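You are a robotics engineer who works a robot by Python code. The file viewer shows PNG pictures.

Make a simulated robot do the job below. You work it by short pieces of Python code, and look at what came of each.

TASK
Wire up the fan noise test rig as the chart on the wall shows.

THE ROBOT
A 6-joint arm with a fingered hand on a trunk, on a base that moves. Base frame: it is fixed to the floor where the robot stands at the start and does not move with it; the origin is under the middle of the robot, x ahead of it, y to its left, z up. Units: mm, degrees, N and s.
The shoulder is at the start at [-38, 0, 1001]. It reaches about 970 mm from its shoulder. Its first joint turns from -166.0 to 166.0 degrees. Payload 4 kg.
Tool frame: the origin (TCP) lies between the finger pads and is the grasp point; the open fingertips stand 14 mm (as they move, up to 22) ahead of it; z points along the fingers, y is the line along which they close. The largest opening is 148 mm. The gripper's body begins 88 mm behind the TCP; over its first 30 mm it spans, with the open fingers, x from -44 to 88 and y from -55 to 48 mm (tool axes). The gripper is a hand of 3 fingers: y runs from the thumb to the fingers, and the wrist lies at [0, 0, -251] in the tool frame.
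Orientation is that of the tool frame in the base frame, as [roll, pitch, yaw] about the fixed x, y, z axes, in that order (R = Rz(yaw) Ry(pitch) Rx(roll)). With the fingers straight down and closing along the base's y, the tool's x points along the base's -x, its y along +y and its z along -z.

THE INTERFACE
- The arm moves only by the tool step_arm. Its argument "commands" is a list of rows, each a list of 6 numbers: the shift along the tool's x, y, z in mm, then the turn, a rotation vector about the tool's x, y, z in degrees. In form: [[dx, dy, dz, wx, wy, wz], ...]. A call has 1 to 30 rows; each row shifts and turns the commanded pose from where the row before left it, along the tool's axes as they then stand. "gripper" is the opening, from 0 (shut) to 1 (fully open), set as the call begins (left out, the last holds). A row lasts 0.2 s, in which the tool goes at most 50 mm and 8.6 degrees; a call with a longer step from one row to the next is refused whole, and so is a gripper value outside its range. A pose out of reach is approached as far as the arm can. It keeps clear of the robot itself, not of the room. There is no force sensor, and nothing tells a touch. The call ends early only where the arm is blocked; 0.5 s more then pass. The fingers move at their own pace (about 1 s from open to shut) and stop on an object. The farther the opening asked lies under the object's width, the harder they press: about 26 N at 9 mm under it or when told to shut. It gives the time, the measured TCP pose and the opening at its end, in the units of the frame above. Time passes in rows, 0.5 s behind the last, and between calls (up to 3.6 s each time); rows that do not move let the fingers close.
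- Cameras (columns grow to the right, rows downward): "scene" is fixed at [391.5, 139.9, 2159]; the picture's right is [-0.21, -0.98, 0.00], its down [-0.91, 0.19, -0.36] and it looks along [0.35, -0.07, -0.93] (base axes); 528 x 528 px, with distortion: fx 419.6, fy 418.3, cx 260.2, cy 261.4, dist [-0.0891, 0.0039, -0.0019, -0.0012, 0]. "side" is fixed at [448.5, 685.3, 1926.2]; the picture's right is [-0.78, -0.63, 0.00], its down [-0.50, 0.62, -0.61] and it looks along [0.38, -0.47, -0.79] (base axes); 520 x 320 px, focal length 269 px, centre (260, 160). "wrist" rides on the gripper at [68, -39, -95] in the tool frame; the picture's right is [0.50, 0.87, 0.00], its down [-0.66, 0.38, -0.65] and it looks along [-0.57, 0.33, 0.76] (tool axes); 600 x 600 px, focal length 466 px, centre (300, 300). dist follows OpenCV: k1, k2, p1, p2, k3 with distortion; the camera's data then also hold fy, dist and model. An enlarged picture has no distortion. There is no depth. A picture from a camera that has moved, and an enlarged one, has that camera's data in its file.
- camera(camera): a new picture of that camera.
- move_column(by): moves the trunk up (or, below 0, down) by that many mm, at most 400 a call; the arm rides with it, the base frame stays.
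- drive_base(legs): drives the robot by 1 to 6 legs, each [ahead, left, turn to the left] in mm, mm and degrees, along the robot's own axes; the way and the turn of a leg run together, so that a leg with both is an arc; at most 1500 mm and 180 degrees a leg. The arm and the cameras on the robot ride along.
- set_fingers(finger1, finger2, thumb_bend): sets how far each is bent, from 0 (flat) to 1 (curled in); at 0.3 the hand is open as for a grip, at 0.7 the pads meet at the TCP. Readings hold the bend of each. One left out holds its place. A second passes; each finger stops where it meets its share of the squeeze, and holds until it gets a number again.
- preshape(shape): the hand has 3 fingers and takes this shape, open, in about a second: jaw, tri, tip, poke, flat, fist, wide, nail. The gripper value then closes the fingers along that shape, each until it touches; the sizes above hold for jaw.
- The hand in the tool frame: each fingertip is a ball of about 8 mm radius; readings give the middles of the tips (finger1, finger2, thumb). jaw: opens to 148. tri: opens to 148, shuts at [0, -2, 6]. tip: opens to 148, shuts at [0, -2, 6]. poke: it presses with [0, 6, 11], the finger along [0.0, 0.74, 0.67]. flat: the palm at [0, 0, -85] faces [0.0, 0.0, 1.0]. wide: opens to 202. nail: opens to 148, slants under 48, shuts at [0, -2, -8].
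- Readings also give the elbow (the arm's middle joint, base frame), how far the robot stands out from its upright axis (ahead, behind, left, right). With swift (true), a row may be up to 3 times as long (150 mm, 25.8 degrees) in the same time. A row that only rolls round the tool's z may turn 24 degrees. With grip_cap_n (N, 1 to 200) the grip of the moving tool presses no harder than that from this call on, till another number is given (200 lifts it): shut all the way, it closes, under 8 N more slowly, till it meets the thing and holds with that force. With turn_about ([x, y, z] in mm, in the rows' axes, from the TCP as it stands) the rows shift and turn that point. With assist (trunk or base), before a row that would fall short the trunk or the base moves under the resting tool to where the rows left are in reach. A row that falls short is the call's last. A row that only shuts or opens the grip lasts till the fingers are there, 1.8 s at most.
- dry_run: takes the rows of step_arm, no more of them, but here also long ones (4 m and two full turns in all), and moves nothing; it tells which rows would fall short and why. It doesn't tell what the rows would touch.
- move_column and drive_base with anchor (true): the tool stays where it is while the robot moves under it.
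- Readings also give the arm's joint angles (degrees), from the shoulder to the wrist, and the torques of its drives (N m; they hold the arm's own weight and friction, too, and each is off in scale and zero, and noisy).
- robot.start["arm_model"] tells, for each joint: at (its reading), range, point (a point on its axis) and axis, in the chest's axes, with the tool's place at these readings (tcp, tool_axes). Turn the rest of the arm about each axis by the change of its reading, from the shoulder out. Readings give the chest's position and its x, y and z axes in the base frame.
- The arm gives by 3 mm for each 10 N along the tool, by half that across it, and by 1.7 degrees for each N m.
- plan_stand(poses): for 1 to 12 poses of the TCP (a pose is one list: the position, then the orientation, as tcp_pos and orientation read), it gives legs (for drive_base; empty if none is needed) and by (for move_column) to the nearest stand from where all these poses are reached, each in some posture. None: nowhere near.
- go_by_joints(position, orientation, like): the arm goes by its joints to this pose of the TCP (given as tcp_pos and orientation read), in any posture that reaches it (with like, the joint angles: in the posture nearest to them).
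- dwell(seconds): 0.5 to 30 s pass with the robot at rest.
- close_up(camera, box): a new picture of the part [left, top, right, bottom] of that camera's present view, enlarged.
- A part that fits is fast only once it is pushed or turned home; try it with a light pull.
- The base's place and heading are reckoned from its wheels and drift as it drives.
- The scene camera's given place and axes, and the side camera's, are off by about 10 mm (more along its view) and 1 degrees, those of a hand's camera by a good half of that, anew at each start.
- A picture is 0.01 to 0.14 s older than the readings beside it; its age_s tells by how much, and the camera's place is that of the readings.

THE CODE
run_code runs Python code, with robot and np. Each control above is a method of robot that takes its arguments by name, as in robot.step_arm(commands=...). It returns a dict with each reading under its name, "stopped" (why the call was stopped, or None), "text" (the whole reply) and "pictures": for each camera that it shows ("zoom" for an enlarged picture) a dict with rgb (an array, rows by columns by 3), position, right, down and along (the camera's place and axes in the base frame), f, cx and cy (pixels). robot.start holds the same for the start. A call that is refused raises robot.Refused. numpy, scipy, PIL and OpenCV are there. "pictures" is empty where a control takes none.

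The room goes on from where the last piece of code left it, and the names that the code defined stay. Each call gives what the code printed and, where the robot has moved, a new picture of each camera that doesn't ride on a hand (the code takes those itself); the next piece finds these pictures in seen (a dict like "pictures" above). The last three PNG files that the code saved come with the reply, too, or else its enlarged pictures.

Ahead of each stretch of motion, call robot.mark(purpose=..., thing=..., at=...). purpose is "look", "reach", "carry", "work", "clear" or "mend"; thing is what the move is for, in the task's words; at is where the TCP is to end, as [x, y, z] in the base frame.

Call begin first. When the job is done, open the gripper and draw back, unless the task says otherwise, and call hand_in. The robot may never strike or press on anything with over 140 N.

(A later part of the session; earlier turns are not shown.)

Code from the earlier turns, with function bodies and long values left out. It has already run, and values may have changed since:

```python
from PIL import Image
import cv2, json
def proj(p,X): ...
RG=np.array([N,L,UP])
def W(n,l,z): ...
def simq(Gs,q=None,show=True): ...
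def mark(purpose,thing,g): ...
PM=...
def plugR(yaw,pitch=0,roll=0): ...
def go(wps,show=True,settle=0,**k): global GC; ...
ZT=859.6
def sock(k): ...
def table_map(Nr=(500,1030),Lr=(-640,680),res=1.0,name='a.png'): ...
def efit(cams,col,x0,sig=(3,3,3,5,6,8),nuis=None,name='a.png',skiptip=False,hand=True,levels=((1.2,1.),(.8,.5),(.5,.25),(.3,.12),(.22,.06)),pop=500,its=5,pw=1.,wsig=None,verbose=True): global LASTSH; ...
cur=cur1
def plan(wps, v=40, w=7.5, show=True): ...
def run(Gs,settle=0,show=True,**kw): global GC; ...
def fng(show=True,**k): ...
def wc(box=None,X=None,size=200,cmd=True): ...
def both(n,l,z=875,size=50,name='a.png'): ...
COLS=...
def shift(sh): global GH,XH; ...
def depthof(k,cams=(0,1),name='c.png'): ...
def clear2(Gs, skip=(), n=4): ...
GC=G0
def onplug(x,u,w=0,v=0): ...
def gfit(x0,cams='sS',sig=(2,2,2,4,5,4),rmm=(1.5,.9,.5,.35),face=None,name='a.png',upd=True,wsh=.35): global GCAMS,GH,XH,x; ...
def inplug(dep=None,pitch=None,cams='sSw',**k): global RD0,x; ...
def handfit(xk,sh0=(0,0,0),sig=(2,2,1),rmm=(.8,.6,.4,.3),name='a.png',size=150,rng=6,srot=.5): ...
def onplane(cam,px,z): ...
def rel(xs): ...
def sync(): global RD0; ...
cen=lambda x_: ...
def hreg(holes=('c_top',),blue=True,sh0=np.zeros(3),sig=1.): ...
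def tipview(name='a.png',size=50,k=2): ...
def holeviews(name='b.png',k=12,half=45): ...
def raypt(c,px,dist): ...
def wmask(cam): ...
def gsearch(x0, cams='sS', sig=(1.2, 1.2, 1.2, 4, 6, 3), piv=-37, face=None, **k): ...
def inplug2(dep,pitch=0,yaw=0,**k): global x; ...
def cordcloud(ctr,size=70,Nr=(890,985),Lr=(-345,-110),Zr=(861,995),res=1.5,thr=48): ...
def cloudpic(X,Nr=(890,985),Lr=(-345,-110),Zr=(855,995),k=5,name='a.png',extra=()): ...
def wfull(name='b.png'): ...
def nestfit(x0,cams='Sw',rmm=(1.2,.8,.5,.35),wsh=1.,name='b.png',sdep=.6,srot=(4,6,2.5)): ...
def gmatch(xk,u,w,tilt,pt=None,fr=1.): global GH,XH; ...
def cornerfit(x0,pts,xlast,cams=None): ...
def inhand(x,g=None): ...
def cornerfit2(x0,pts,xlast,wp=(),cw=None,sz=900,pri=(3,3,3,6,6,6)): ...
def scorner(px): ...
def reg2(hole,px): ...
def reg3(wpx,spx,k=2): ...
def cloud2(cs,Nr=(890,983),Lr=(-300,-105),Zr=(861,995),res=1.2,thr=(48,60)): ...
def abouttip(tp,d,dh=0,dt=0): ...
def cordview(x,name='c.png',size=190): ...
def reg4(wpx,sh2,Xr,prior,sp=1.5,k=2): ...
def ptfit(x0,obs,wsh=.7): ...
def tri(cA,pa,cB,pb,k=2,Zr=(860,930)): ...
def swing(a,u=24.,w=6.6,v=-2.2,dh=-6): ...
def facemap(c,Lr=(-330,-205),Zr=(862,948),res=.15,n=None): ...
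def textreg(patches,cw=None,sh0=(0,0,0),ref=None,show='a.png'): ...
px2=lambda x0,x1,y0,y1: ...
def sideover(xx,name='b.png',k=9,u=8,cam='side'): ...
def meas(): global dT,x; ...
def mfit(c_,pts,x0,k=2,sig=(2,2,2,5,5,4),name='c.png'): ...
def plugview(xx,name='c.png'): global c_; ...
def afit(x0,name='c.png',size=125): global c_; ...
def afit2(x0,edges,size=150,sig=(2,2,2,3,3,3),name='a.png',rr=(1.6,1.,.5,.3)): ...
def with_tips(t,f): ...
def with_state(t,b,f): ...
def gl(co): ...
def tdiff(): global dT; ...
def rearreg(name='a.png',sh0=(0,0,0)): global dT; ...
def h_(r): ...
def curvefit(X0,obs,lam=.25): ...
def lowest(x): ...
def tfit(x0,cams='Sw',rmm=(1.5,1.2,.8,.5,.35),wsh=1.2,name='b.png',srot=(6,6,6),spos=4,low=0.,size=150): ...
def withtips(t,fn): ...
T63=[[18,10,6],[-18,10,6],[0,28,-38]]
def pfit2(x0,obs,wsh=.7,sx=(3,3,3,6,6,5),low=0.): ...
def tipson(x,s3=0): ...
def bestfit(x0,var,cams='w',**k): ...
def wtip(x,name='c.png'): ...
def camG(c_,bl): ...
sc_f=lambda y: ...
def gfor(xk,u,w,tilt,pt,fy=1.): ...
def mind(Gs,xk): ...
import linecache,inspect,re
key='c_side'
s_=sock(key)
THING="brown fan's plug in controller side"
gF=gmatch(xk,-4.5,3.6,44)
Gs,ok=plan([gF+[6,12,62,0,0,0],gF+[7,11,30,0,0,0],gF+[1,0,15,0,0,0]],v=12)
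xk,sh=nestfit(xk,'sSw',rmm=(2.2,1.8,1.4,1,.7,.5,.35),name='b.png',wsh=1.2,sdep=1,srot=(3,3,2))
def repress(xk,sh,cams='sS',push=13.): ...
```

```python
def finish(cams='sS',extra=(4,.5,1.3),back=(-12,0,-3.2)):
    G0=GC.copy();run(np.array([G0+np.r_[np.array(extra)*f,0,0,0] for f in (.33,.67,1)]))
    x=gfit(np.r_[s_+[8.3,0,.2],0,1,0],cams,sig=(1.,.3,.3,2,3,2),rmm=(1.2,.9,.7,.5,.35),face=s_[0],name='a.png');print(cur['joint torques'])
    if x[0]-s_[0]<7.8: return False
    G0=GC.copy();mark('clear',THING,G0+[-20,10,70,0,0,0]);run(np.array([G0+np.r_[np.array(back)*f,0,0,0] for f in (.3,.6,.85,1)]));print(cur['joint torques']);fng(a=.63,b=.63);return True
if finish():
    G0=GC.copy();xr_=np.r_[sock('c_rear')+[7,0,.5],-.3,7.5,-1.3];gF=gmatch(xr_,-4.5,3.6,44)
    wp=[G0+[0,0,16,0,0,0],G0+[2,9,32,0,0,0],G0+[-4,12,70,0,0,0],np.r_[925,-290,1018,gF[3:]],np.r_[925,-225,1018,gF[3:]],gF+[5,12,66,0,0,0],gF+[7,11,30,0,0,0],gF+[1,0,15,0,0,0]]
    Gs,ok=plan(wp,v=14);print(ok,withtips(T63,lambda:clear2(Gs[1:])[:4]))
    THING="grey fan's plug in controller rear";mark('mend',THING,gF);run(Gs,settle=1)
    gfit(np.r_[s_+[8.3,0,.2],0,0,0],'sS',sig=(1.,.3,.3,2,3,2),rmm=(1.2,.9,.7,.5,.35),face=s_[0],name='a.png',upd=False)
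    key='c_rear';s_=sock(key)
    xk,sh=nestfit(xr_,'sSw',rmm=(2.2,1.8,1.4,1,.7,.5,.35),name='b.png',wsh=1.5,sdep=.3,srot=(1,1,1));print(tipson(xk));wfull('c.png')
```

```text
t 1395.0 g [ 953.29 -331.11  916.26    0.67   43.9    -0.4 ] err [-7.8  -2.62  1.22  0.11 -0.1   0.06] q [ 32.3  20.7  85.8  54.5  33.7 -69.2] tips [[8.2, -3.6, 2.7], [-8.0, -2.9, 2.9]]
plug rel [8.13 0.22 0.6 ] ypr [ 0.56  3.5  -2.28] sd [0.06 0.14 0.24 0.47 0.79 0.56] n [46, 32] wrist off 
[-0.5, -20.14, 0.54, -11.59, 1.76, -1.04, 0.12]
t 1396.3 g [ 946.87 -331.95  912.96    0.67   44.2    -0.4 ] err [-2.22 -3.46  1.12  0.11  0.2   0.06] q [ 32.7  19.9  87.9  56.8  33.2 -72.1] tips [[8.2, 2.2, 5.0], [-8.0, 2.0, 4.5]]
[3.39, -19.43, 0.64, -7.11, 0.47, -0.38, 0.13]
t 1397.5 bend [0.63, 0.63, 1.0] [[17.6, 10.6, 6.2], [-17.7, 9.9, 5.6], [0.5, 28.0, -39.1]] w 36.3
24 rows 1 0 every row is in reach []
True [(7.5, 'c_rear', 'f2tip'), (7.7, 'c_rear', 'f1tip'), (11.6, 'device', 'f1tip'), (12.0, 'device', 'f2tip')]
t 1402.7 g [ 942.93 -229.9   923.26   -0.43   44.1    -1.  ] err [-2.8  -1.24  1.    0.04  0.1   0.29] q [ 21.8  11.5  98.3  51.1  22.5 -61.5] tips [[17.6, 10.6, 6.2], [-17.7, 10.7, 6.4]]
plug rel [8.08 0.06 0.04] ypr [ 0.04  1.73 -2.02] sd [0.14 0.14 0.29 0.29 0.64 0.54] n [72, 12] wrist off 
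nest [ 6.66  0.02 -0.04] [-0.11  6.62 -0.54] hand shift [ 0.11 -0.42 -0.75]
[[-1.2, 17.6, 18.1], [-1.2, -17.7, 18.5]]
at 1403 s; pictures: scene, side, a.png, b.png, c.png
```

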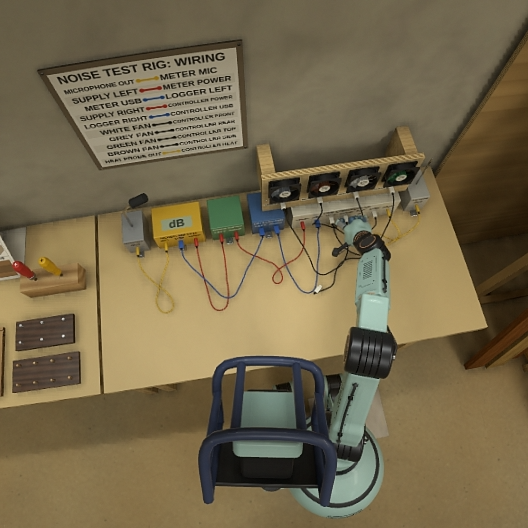

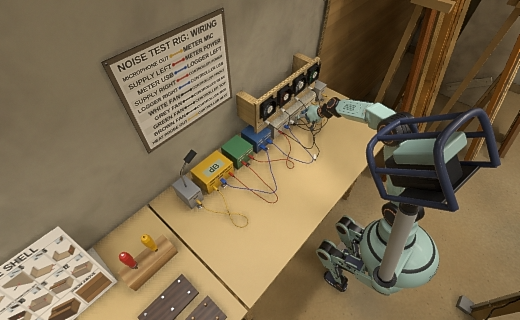

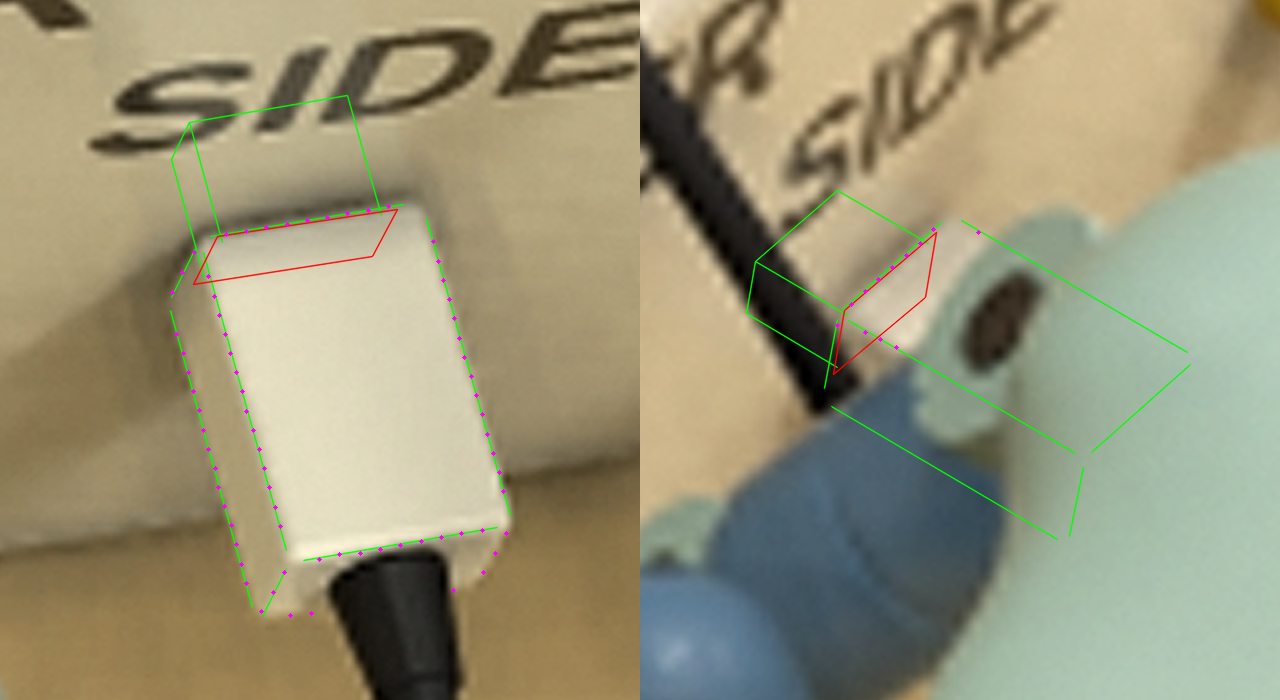

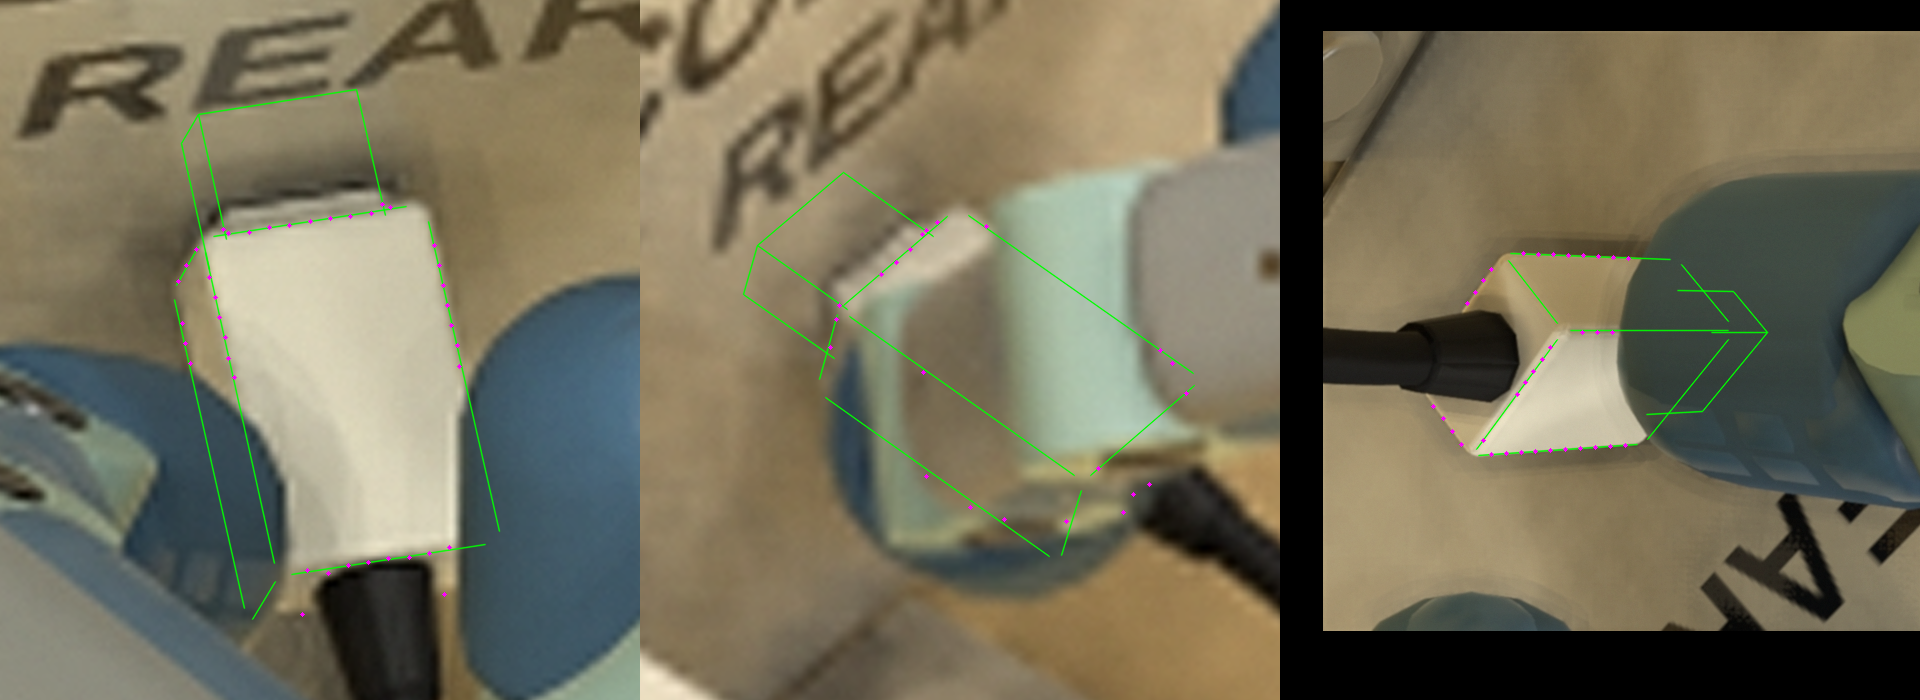

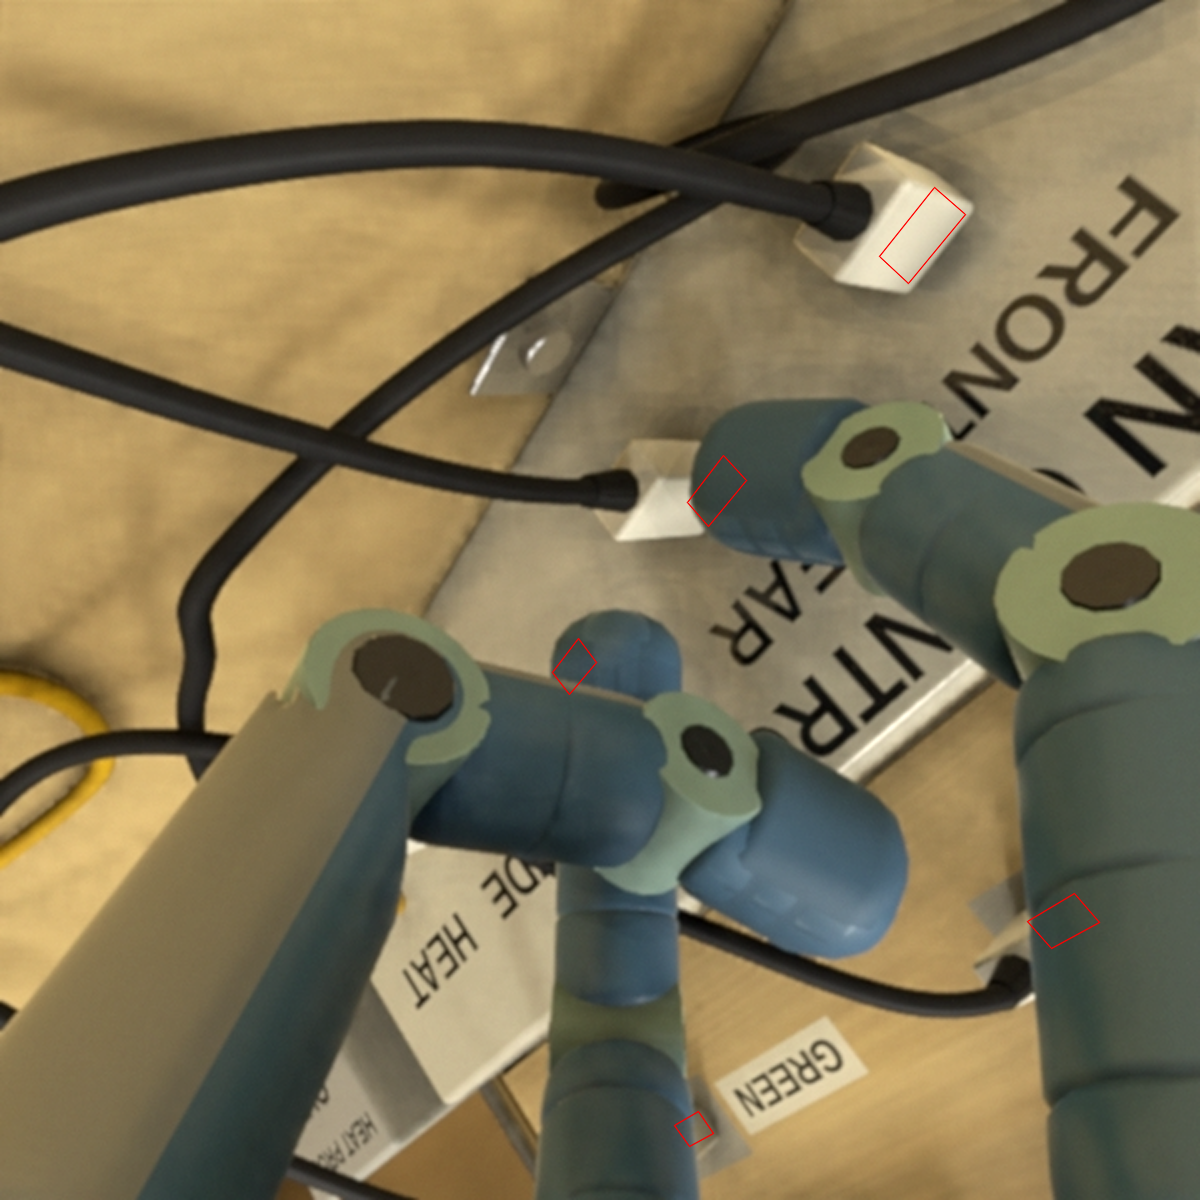

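```python
xk=np.r_[s_+[6.9,0,.4],-.2,7.2,-1];x=repress(xk,sh,'sS',push=12.5)
if x[0]-s_[0]>7.4 and finish(extra=(3.5,0,1.3)):
    G0=GC.copy();xl=np.r_[sock('log_r')+[1.2,0,0],4,0,0];gF=gmatch(xl,-4.5,3.4,44)
    wp=[G0+[0,0,16,0,0,0],G0+[2,9,32,0,0,0],G0+[-4,12,70,0,0,0],np.r_[920,-190,1018,gF[3:]],np.r_[920,5,1018,gF[3:]],gF+[2,10,70,0,0,0],gF+[2,8,42,0,0,0]]
    Gs,ok=plan(wp,v=22);print(ok,withtips(T63,lambda:clear2(Gs[1:])[:4]));simq(Gs)
    THING="blue plug in logger right";mark('mend',THING,gF);run(Gs,settle=1)
    xr=gfit(np.r_[s_+[8.3,0,.2],0,0,0],'sS',sig=(1.,.3,.3,2,3,2),rmm=(1.2,.9,.7,.5,.35),face=s_[0],name='a.png',upd=False).copy()
    key='log_r';s_=sock(key);print(depthof('log_r'));wfull('c.png');both(*(s_+[-25,0,10]),45,'b.png')
```

```text
t 1403.6 g [ 942.06 -230.55  907.66   -0.43   44.1    -1.  ] err [-2.69 -1.73  0.5  -0.11  0.1  -0.01] q [ 21.6  12.4  99.5  55.   21.1 -65.7] tips [[17.6, 10.6, 6.2], [-17.7, 10.7, 6.4]]
t 1404.8 bend [0.69, 0.69, 1.0] [[9.8, 4.0, 6.0], [-8.3, 4.2, 6.3], [0.1, 28.1, -39.6]] w 38.5
plug rel [ 7.76 -0.01  0.57] ypr [ 0.43  7.55 -1.16] sd [0.06 0.14 0.28 0.45 0.89 0.47] n [48, 48] wrist off 
gap 18.1 [[-10.4, 10.2, -0.2], [-10.3, -7.9, -0.3]] [3.38, -16.38, 0.54, -6.04, 0.23, -0.17, 0.1]
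t 1406.5 g [ 950.69 -228.73  913.56   -0.93   43.5    -0.8 ] err [-6.56 -0.15  0.43 -0.27 -0.5   0.19] q [ 21.   13.2  96.8  49.1  22.  -58.8] tips [[9.0, -2.1, 3.5], [-9.2, -1.5, 2.2]]
plug rel [8.21 0.02 0.18] ypr [-0.58  1.54  0.4 ] sd [0.06 0.12 0.23 0.4  0.81 0.5 ] n [42, 34] wrist off 
[[-4.3, 9.0, -0.9], [-4.7, -9.2, 0.9]] [1.0, -19.21, 0.63, -11.05, 0.94, -1.49, 0.12] [[9.0, -2.1, 3.5], [-9.2, -1.5, 2.2]]
t 1407.4 g [ 953.22 -229.61  915.86   -0.63   43.6    -0.7 ] err [-7.53 -1.03  1.43  0.03 -0.4   0.29] q [ 21.   13.5  96.1  48.2  22.3 -58. ] tips [[9.5, -4.3, 4.8], [-8.9, -3.7, 3.4]]
plug rel [8.35 0.21 0.48] ypr [ 0.89  2.05 -0.05] sd [0.06 0.13 0.22 0.43 0.74 0.52] n [40, 34] wrist off 
[1.03, -19.21, 0.39, -12.78, 1.2, -1.95, 0.15]
t 1408.6 g [ 947.32 -228.99  911.26   -0.83   43.9    -0.9 ] err [-1.43 -0.4   0.02 -0.17 -0.1   0.09] q [ 21.3  12.6  98.3  51.5  21.4 -61.5] tips [[8.9, 2.4, 5.6], [-8.7, 2.0, 5.2]]
[2.65, -17.76, 0.41, -7.41, 0.21, -0.28, 0.15]
t 1409.7 bend [0.63, 0.63, 1.0] [[18.3, 9.9, 6.5], [-20.2, 10.2, 6.1], [0.1, 26.8, -42.1]] w 38.9
20 rows 1 0 every row is in reach []
True [(12.6, 'device', 'f1tip'), (13.1, 'device', 'f2tip'), (20.7, 'c_rear', 'f2tip'), (23.6, 'c_front', 'f1tip')]
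n 20 end q [ -8.   5. 101. -15.  17.  16.] min [ -9.  -2.  94. -15.  17. -59.] max [ 22.  12. 101.  49.  34.  16.] step [3. 2. 2. 7. 3. 8.] err 0.0
t 1414.2 g [939.96  13.2  954.27   3.87  43.8   -0.1 ] err [-1.26 -0.93  1.17 -0.13 -0.2  -0.1 ] q [ -8.4   5.  101.3 -14.5  17.3  15.5] tips [[18.3, 9.9, 6.5], [-17.0, 11.4, 6.4]]
plug rel [8.24 0.03 0.06] ypr [ 0.24  0.35 -0.24] sd [0.05 0.09 0.16 0.25 0.42 0.42] n [71, 66] wrist off 
log_r depth 8.0 of 8.6 off [ 0.11 -0.21] [ 2.08 -0.64 -0.95]
8.0
at 1414 s; pictures: scene, side, a.png, c.png, b.png
```

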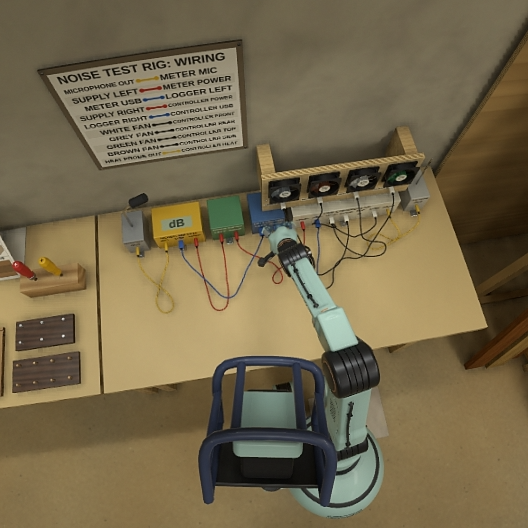

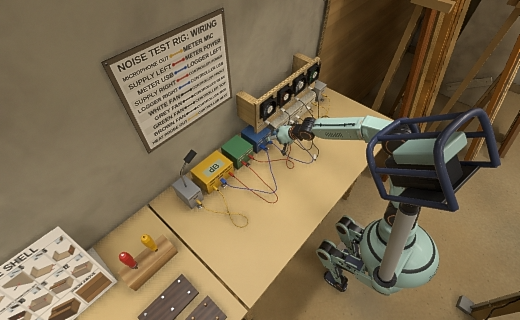

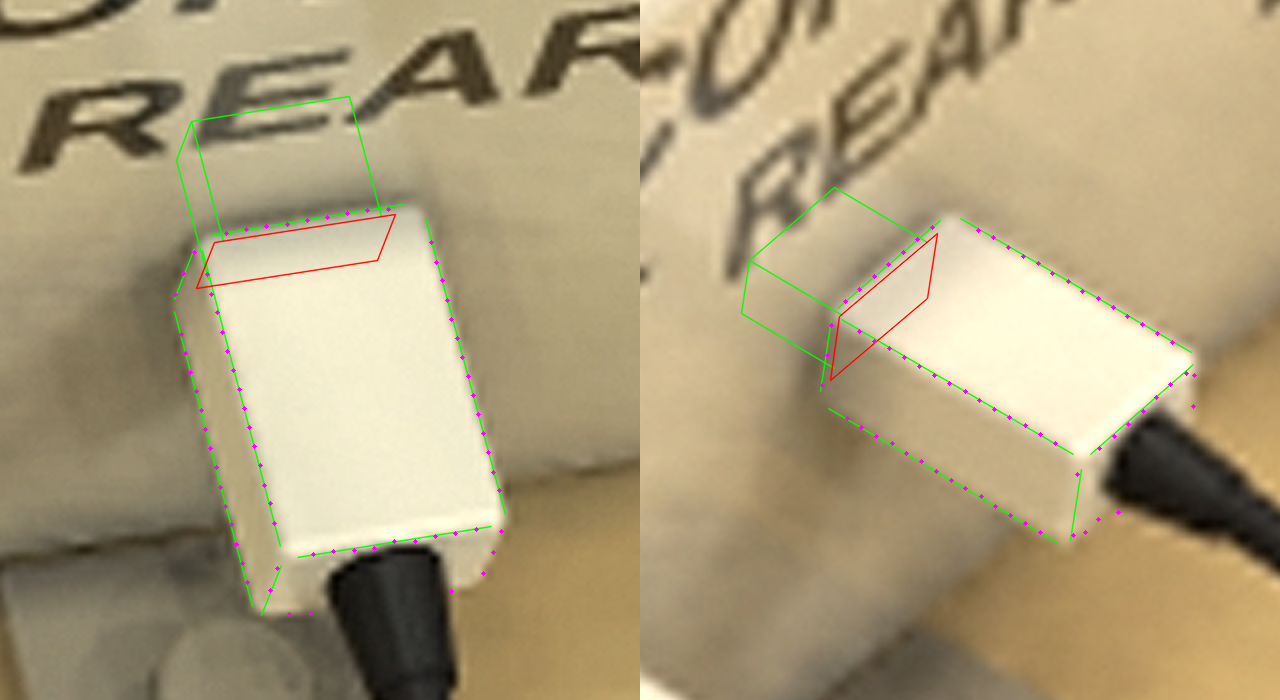

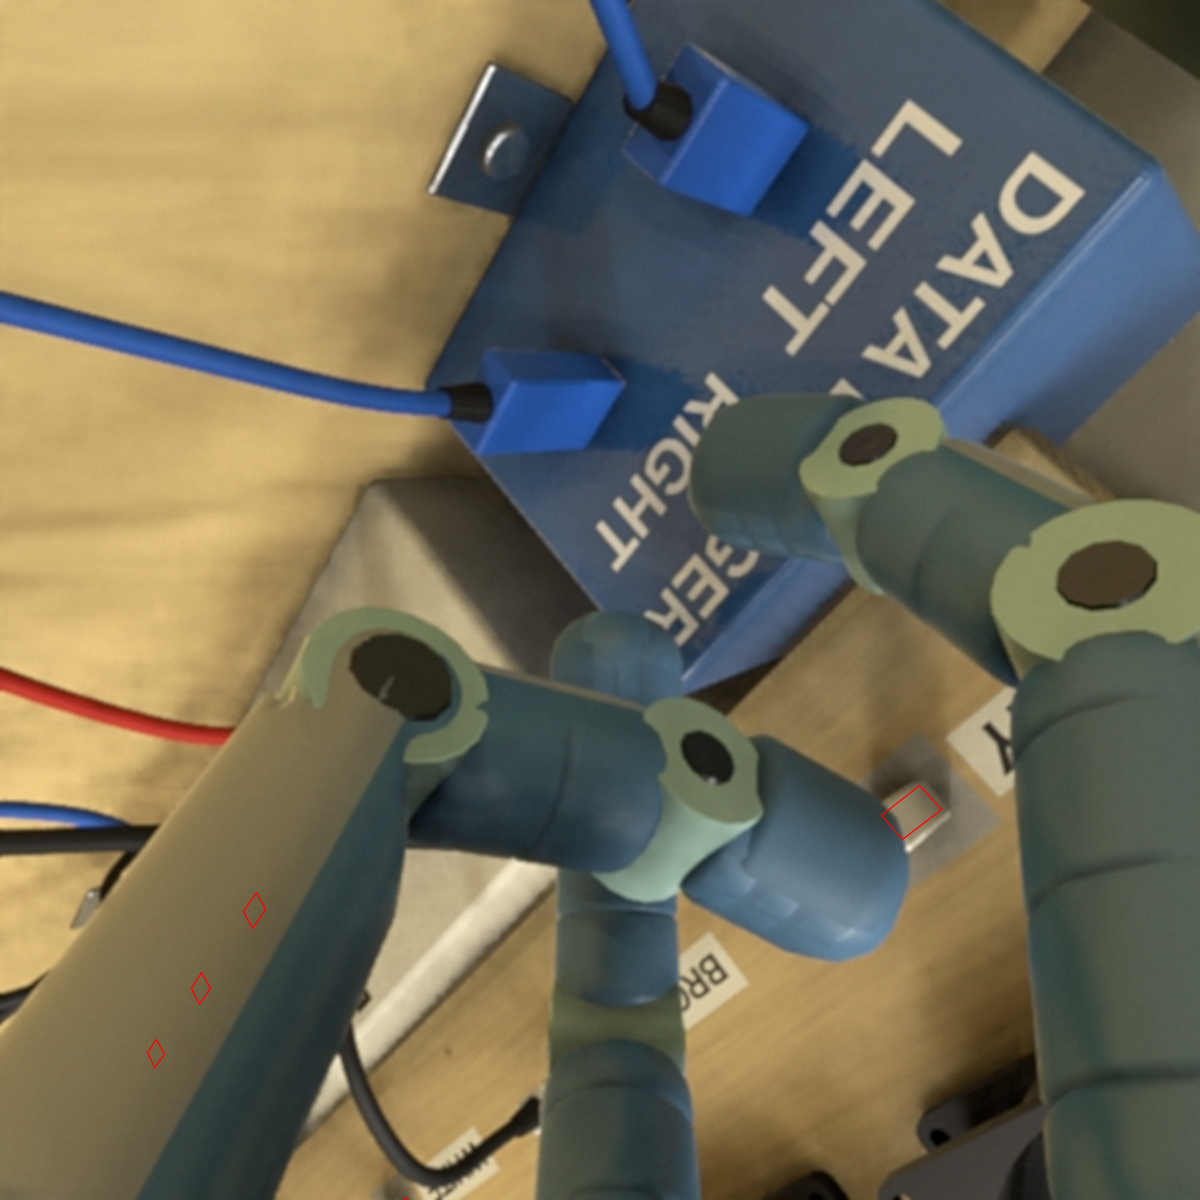

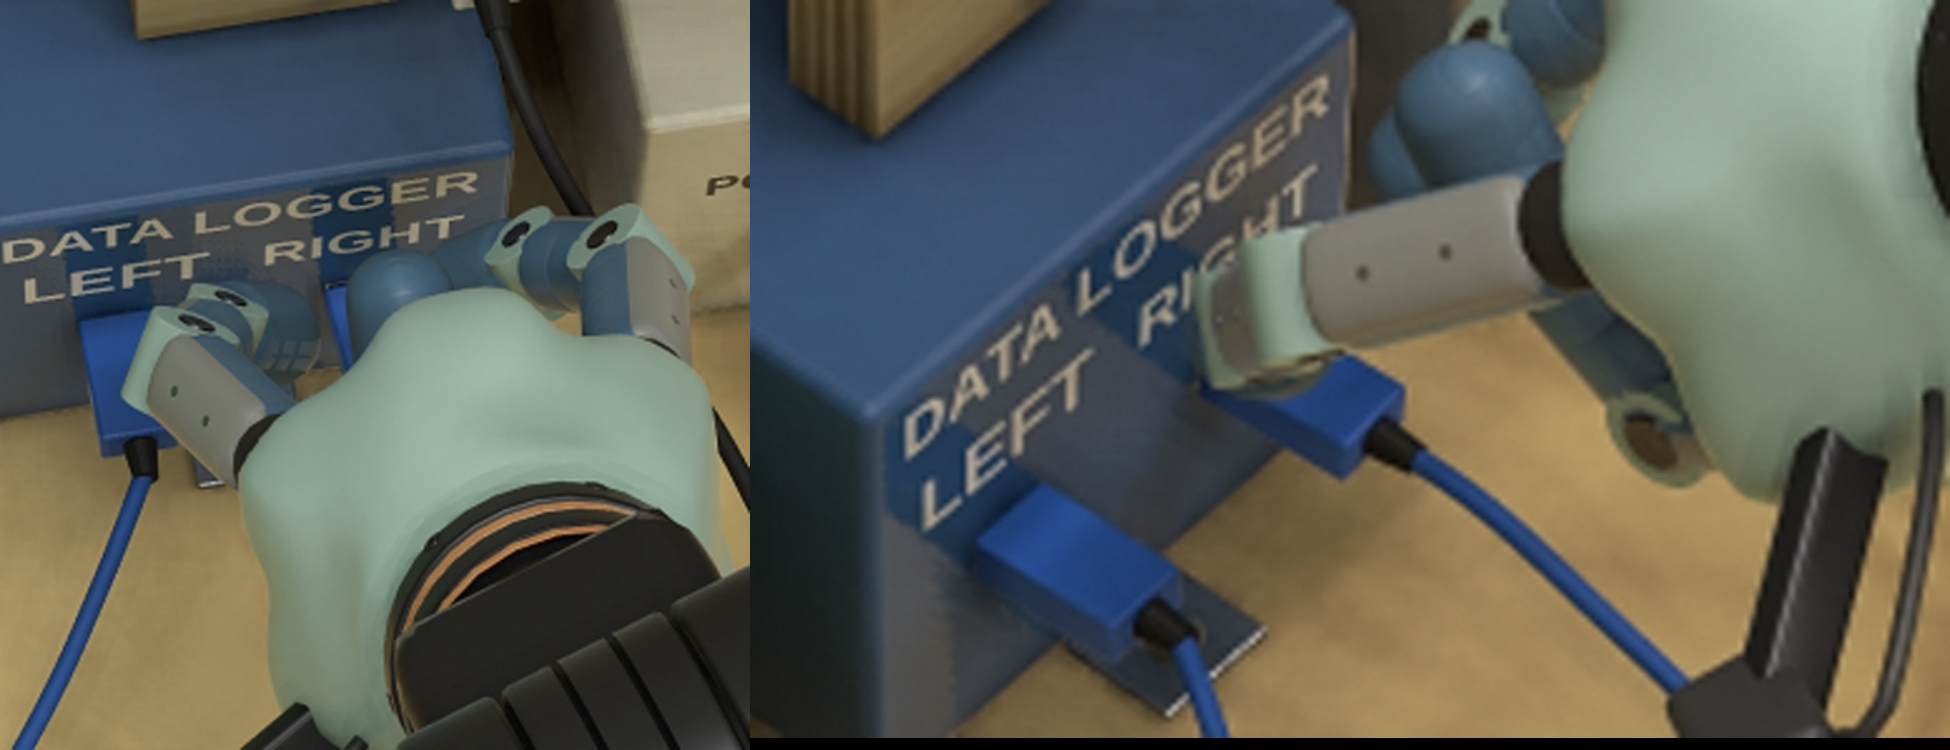

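```python
print(PM['blue'] if 'blue' in PM else PM.keys(),COLS['log_r'])
xl=np.r_[s_+[PM[COLS['log_r']]['t'][0]-.7,0,0],2.8,0,0];Lb=PM[COLS['log_r']]['b'][0]+PM[COLS['log_r']]['t'][0]
xk=np.r_[xl[:3]+RG@plugR(*xl[3:])@[30-Lb,0,0],xl[3:]];gF=gmatch(xk,-4.5,3.4,44)
go([gF+[1,2,26,0,0,0],gF+[0,0,15,0,0,0]],cmd=True,v=10,settle=1)
c_=wc(X=W(*onplug(xk,8)),size=150)
xw=efit([c_],COLS['log_r'],xl,sig=(1.5,1.5,1.,1.5,1,1),skiptip=True,name='a.png',verbose=False);print(xw-xl)
c_=wc(X=W(*onplug(xk,0)),size=150);big=cv2.resize(np.clip(c_['rgb']*1.4,0,255).astype(np.uint8),None,fx=1.5,fy=1.5)
for u0,u1,w0,w1,v0,v1 in ((0,-20,0,0,0,0),(0,0,4.5,4.5,-9,9),(0,0,-4.5,4.5,9,9),(0,25,4.5,4.5,9,9)):
    p=proj(c_,np.array([W(*onplug(xk,u0,w0,v0)),W(*onplug(xk,u1,w1,v1))]))*1.5;cv2.line(big,tuple(p[0].astype(int).tolist()),tuple(p[1].astype(int).tolist()),(0,255,0),1)
Image.fromarray(big).save('c.png');both(*(s_+[-25,0,5]),30,'b.png')
```

```text
{'b': (27.8, 15.8, 9.0), 't': (8.6, 11.4, 4.4), 'rnd': False, 'tb': 0.5} blue
t 1415.3 g [937.86   5.66 926.97   2.97  43.8    0.  ] err [-1.61 -1.13  0.87  0.17 -0.2   0.  ] q [ -7.8   6.3 104.3 -19.5  13.4  21. ] tips [[18.3, 9.9, 6.5], [-17.0, 11.4, 6.4]]
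[ 0.04  0.34 -0.82  0.33  0.11 -0.83]
at 1415 s; pictures: scene, side, a.png, c.png, b.png
```

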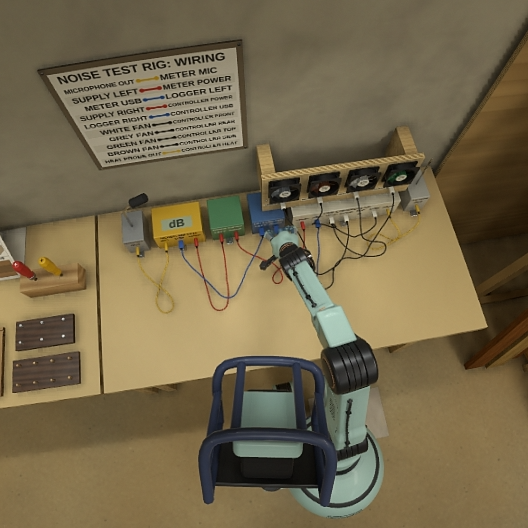

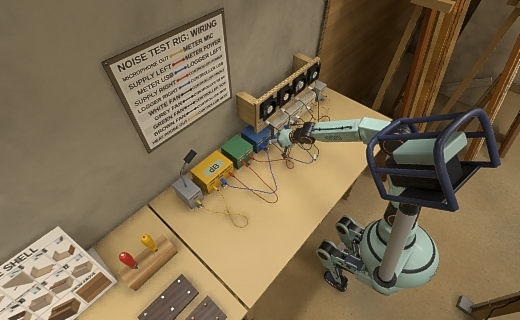

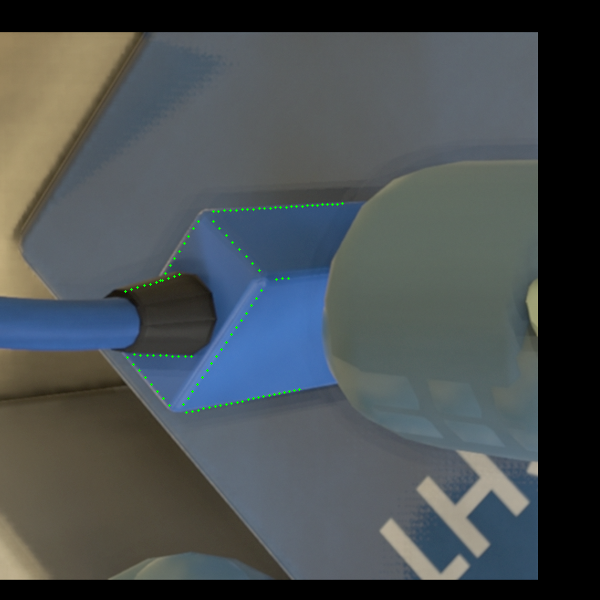

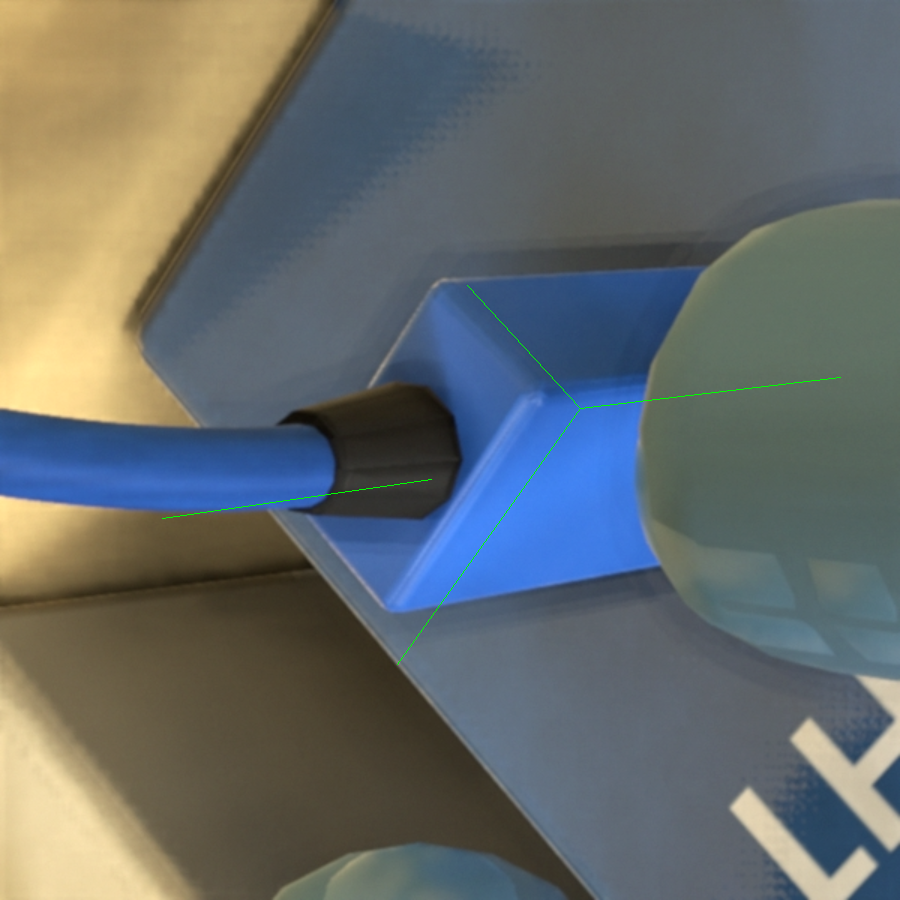

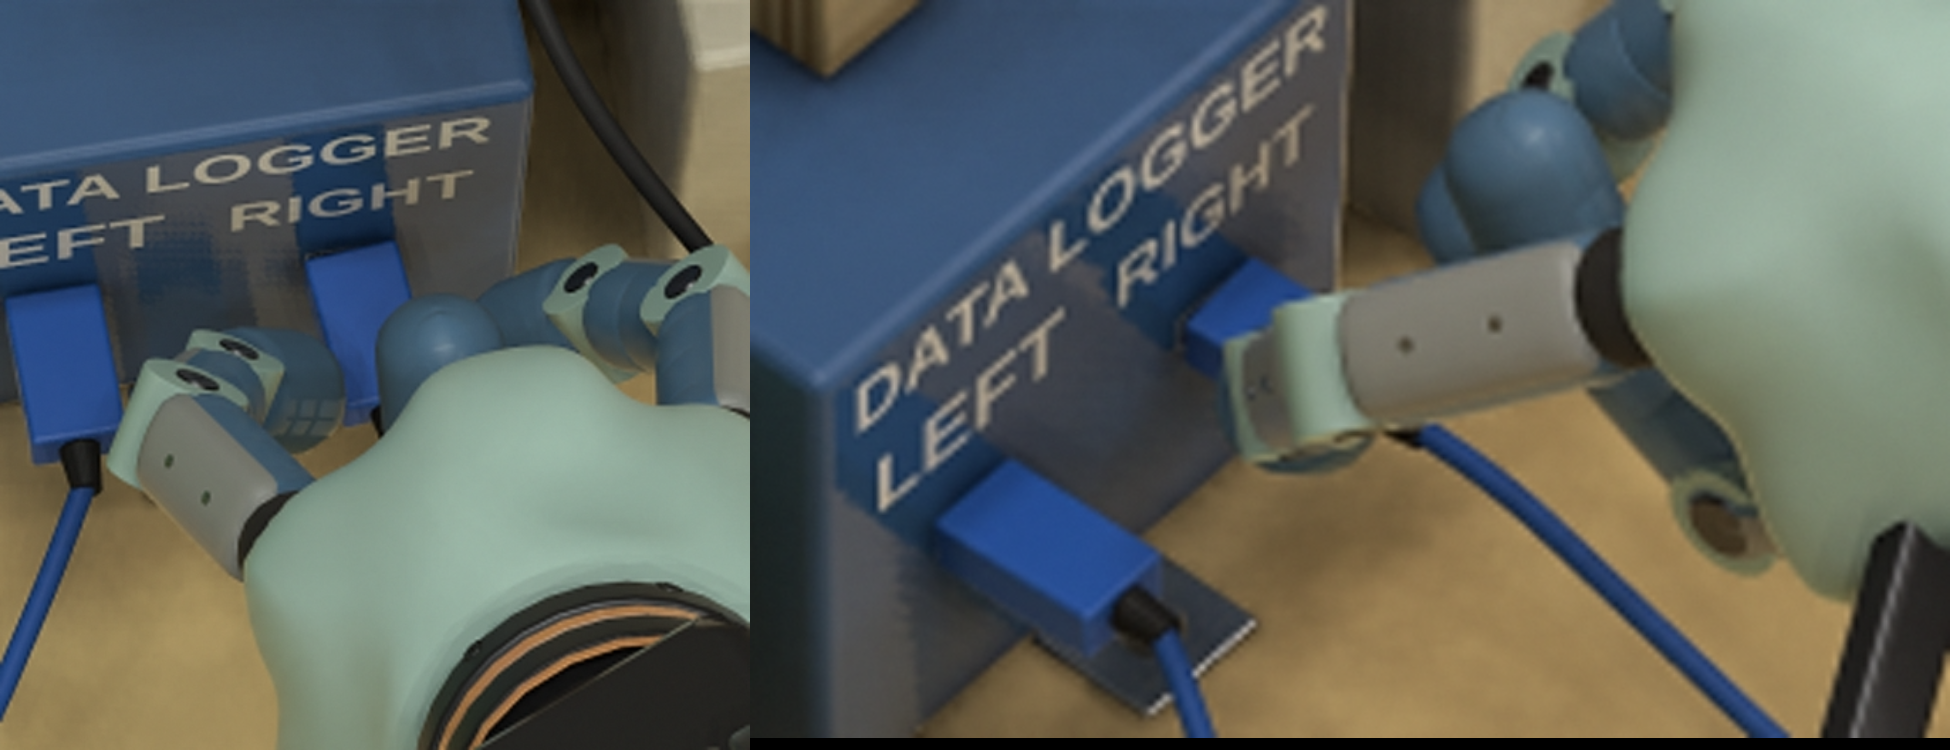

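```python
xk[:3]+=(xw-xl)[:3];gF=gmatch(xk,-4.4,3.2,44);go([gF],cmd=True,v=6,settle=1)
fng(a=.725,b=.725);T=np.array(cur['fingertips'])[:2];print(T[0,0]-T[1,0],tipson(xk),cur['joint torques'])
if 13.5<T[0,0]-T[1,0]<20:
    G0=GC.copy();run(np.array([G0+np.r_[14*f,1.9*min(1,f*1.6),3.*f,-2.5*f,0,0] for f in (.15,.3,.45,.6,.75,.88,1)]));print(cur['joint torques'],tipson(xk));depthof('log_r')
    G0=GC.copy();mark('clear',THING,G0+[-60,0,70,0,0,0]);run(np.array([G0+np.r_[-11.5*f,0,-3*f,0,0,0] for f in (.3,.6,.85,1)]));print(cur['joint torques']);fng(a=.63,b=.63)
    G0=GC.copy();Gs,ok=plan([G0+[-2,2,20,0,0,0],G0+[-20,8,70,0,0,0],np.r_[850,10,1000,-10,40,0]],v=22);run(Gs)
    depthof('log_r');depthof('log_l',name='b.png')
    xk=gfit(np.r_[758,-101,ZT+4.5,-58,0,0],'sS',sig=(2,2,.3,4,1,1),rmm=(2.5,2,1.5,1,.7,.5,.35),upd=False,name='a.png').copy();print(xk)
    table_map((690,830),(-190,-20),.14,'b.png')
ks=[k for k in range(560,914) if 'swing(' in ''.join(linecache.getlines('code%d'%k))];print(ks)
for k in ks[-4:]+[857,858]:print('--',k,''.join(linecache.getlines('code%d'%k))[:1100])
```

```text
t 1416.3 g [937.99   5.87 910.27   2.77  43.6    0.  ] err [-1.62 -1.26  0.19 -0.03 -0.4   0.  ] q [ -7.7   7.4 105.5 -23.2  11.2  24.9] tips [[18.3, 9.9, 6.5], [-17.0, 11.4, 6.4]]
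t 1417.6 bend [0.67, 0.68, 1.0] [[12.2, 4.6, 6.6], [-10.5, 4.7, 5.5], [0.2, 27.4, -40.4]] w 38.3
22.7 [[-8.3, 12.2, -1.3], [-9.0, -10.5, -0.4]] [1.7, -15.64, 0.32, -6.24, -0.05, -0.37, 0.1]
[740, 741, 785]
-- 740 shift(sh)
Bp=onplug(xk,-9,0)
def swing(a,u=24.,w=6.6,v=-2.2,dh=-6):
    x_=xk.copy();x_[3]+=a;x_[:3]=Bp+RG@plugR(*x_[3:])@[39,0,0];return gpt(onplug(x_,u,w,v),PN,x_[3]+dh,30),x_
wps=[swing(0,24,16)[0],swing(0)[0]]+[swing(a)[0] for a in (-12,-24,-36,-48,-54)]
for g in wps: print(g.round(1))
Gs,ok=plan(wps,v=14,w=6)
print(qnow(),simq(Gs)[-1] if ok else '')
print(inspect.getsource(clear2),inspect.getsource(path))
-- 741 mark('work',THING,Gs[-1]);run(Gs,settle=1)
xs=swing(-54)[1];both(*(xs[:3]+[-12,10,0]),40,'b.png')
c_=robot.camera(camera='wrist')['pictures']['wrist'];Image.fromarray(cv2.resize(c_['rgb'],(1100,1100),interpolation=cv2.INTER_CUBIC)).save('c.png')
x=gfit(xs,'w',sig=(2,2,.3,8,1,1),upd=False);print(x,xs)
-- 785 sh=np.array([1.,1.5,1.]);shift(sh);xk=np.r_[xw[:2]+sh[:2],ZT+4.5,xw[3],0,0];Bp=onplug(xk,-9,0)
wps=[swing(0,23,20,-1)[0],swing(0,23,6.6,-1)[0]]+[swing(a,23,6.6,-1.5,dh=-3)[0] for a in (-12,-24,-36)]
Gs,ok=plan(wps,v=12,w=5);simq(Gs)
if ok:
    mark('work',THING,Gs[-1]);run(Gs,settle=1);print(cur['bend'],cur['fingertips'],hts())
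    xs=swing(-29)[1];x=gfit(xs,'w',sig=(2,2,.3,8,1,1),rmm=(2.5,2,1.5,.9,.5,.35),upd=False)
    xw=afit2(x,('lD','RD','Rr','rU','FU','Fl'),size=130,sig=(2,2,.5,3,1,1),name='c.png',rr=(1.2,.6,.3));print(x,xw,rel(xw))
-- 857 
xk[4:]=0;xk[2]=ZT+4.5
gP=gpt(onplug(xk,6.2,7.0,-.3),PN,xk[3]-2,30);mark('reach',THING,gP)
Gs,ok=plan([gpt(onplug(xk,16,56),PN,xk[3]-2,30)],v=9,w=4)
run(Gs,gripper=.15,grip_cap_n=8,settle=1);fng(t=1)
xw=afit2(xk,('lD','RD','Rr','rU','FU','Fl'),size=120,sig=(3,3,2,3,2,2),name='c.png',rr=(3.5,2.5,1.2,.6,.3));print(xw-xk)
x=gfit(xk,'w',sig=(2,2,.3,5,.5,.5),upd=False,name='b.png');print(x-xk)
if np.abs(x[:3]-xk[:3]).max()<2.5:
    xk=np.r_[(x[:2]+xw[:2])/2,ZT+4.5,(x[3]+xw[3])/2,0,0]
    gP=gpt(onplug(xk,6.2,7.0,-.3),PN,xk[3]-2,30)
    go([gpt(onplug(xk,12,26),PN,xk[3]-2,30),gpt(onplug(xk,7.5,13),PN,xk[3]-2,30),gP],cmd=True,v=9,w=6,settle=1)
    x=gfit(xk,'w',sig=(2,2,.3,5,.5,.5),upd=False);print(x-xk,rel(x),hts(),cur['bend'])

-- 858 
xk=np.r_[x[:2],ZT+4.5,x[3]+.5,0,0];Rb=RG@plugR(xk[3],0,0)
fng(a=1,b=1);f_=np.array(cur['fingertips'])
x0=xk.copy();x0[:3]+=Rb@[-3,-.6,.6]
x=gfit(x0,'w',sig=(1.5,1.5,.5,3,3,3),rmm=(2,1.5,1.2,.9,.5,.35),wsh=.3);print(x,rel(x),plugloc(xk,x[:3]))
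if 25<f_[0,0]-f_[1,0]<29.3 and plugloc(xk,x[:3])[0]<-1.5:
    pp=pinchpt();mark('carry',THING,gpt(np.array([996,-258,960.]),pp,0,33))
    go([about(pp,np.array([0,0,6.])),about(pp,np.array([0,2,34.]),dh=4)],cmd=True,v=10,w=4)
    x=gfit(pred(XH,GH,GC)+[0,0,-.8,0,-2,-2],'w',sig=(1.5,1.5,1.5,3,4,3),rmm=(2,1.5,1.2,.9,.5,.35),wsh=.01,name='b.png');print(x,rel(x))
at 1418 s; pictures: scene, side
```

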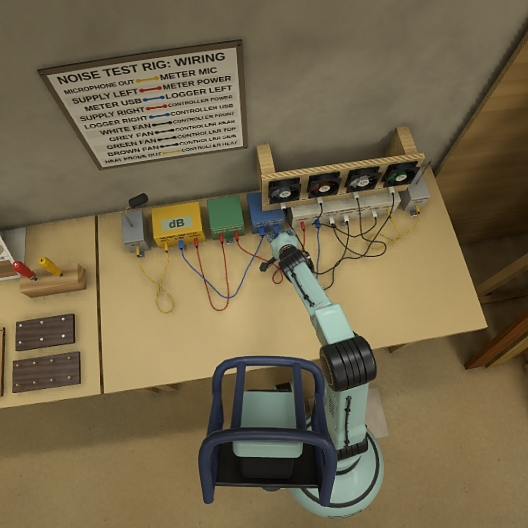

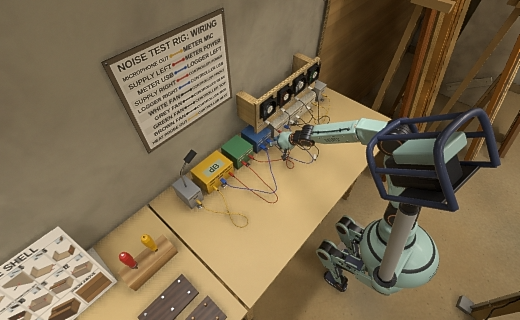

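```python
run(np.array([GC+[-2.2,0,0,0,0,0]]),settle=1);T=np.array(cur['fingertips'])[:2]
if T[0,0]-T[1,0]>21: fng(a=.725,b=.725);T=np.array(cur['fingertips'])[:2]
print(T[0,0]-T[1,0],tipson(xk),cur['joint torques']);cordview(xk,'c.png')
if 13.5<T[0,0]-T[1,0]<23:
    G0=GC.copy();run(np.array([G0+np.r_[15*f,1.6*min(1,f*1.6),3.3*f,-2.5*f,0,0] for f in (.15,.3,.45,.6,.75,.88,1)]));print(cur['joint torques'],tipson(xk));depthof('log_r',name='d.png')
    G0=GC.copy();mark('clear',THING,G0+[-60,0,70,0,0,0]);run(np.array([G0+np.r_[-11.5*f,0,-3*f,0,0,0] for f in (.3,.6,.85,1)]));print(cur['joint torques']);fng(a=.63,b=.63)
    G0=GC.copy();Gs,ok=plan([G0+[-2,2,20,0,0,0],G0+[-20,8,70,0,0,0],np.r_[850,10,1000,-10,40,0]],v=22);run(Gs)
    depthof('log_l',name='b.png');depthof('log_r')
    xk=gfit(np.r_[758,-101,ZT+4.5,-58,0,0],'sS',sig=(2,2,.3,4,1,1),rmm=(2.5,2,1.5,1,.7,.5,.35),upd=False,name='a.png').copy();print(xk)
    table_map((690,830),(-190,-20),.14,'b.png')
```

```text
t 1418.4 g [936.69   5.18 910.37   2.87  43.8    0.1 ] err [-0.72 -1.95  0.29  0.07 -0.2   0.1 ] q [ -7.7   7.2 105.8 -23.5  11.   25.2] tips [[11.2, 5.1, 6.8], [-10.7, 6.5, 7.2]]
t 1419.2 bend [0.67, 0.7, 1.0] [[10.6, 5.8, 7.3], [-8.1, 4.1, 5.7], [-0.5, 27.3, -41.7]] w 39.8
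18.7 [[-9.1, 10.7, -0.9], [-11.5, -8.0, -1.0]] [2.45, -15.93, 0.32, -6.16, 0.07, -0.16, 0.02]
t 1421.0 g [947.3    7.19 914.27   0.47  43.8   -0.1 ] err [-5.11 -1.54  0.89  0.17 -0.2  -0.1 ] q [ -8.7   8.6 103.3 -31.5  13.4  35.1] tips [[12.6, -4.3, 3.9], [-6.0, -3.1, 2.2]]
[3.33, -17.6, 0.45, -11.62, -0.48, -2.34, 0.21] [[-3.2, 13.6, -2.2], [-4.3, -5.0, -0.1]]
log_r depth 14.7 of 8.6 off [ 0.25 -0.21] [ 0.89 -0.26 -2.08]
t 1422.3 g [939.75   7.09 910.96   0.57  44.    -0.1 ] err [-1.16 -1.64  0.59  0.27 -0.   -0.1 ] q [ -8.9   7.8 105.2 -35.8  12.2  39.6] tips [[11.5, 2.4, 5.9], [-6.0, 1.8, 3.8]]
[1.32, -15.97, 0.21, -7.24, 0.04, -0.52, 0.14]
t 1423.6 bend [0.63, 0.63, 1.0] [[18.1, 9.9, 6.1], [-17.4, 9.9, 6.0], [0.6, 26.9, -42.3]] w 39.0
9 rows 1 0 every row is in reach []
t 1425.9 g [ 849.56    8.12 1002.45  -10.03   40.3     0.  ] err [-0.44 -1.88  2.45 -0.03  0.3   0.  ] q [-16.6  -8.  108.8 -36.4  34.1  49.5] tips [[18.1, 9.9, 6.1], [-17.4, 9.9, 6.0]]
log_l depth 8.7 of 8.6 off [-0.49 -0.67] [-0.31 -2.45 -1.62]
log_r depth 8.6 of 8.6 off [-0.09 -0.09] [-0.12  0.86 -2.17]
plug rel [-228.38 -108.81  -34.82] ypr [-67.02  -6.4    0.29] sd [0.07 0.07 0.17 0.01 0.41 0.64] n [32, 25] wrist off 
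[755.98 -99.43 864.81 -67.02  -6.4    0.29]
at 1426 s; pictures: scene, side, c.png, a.png, b.png
```

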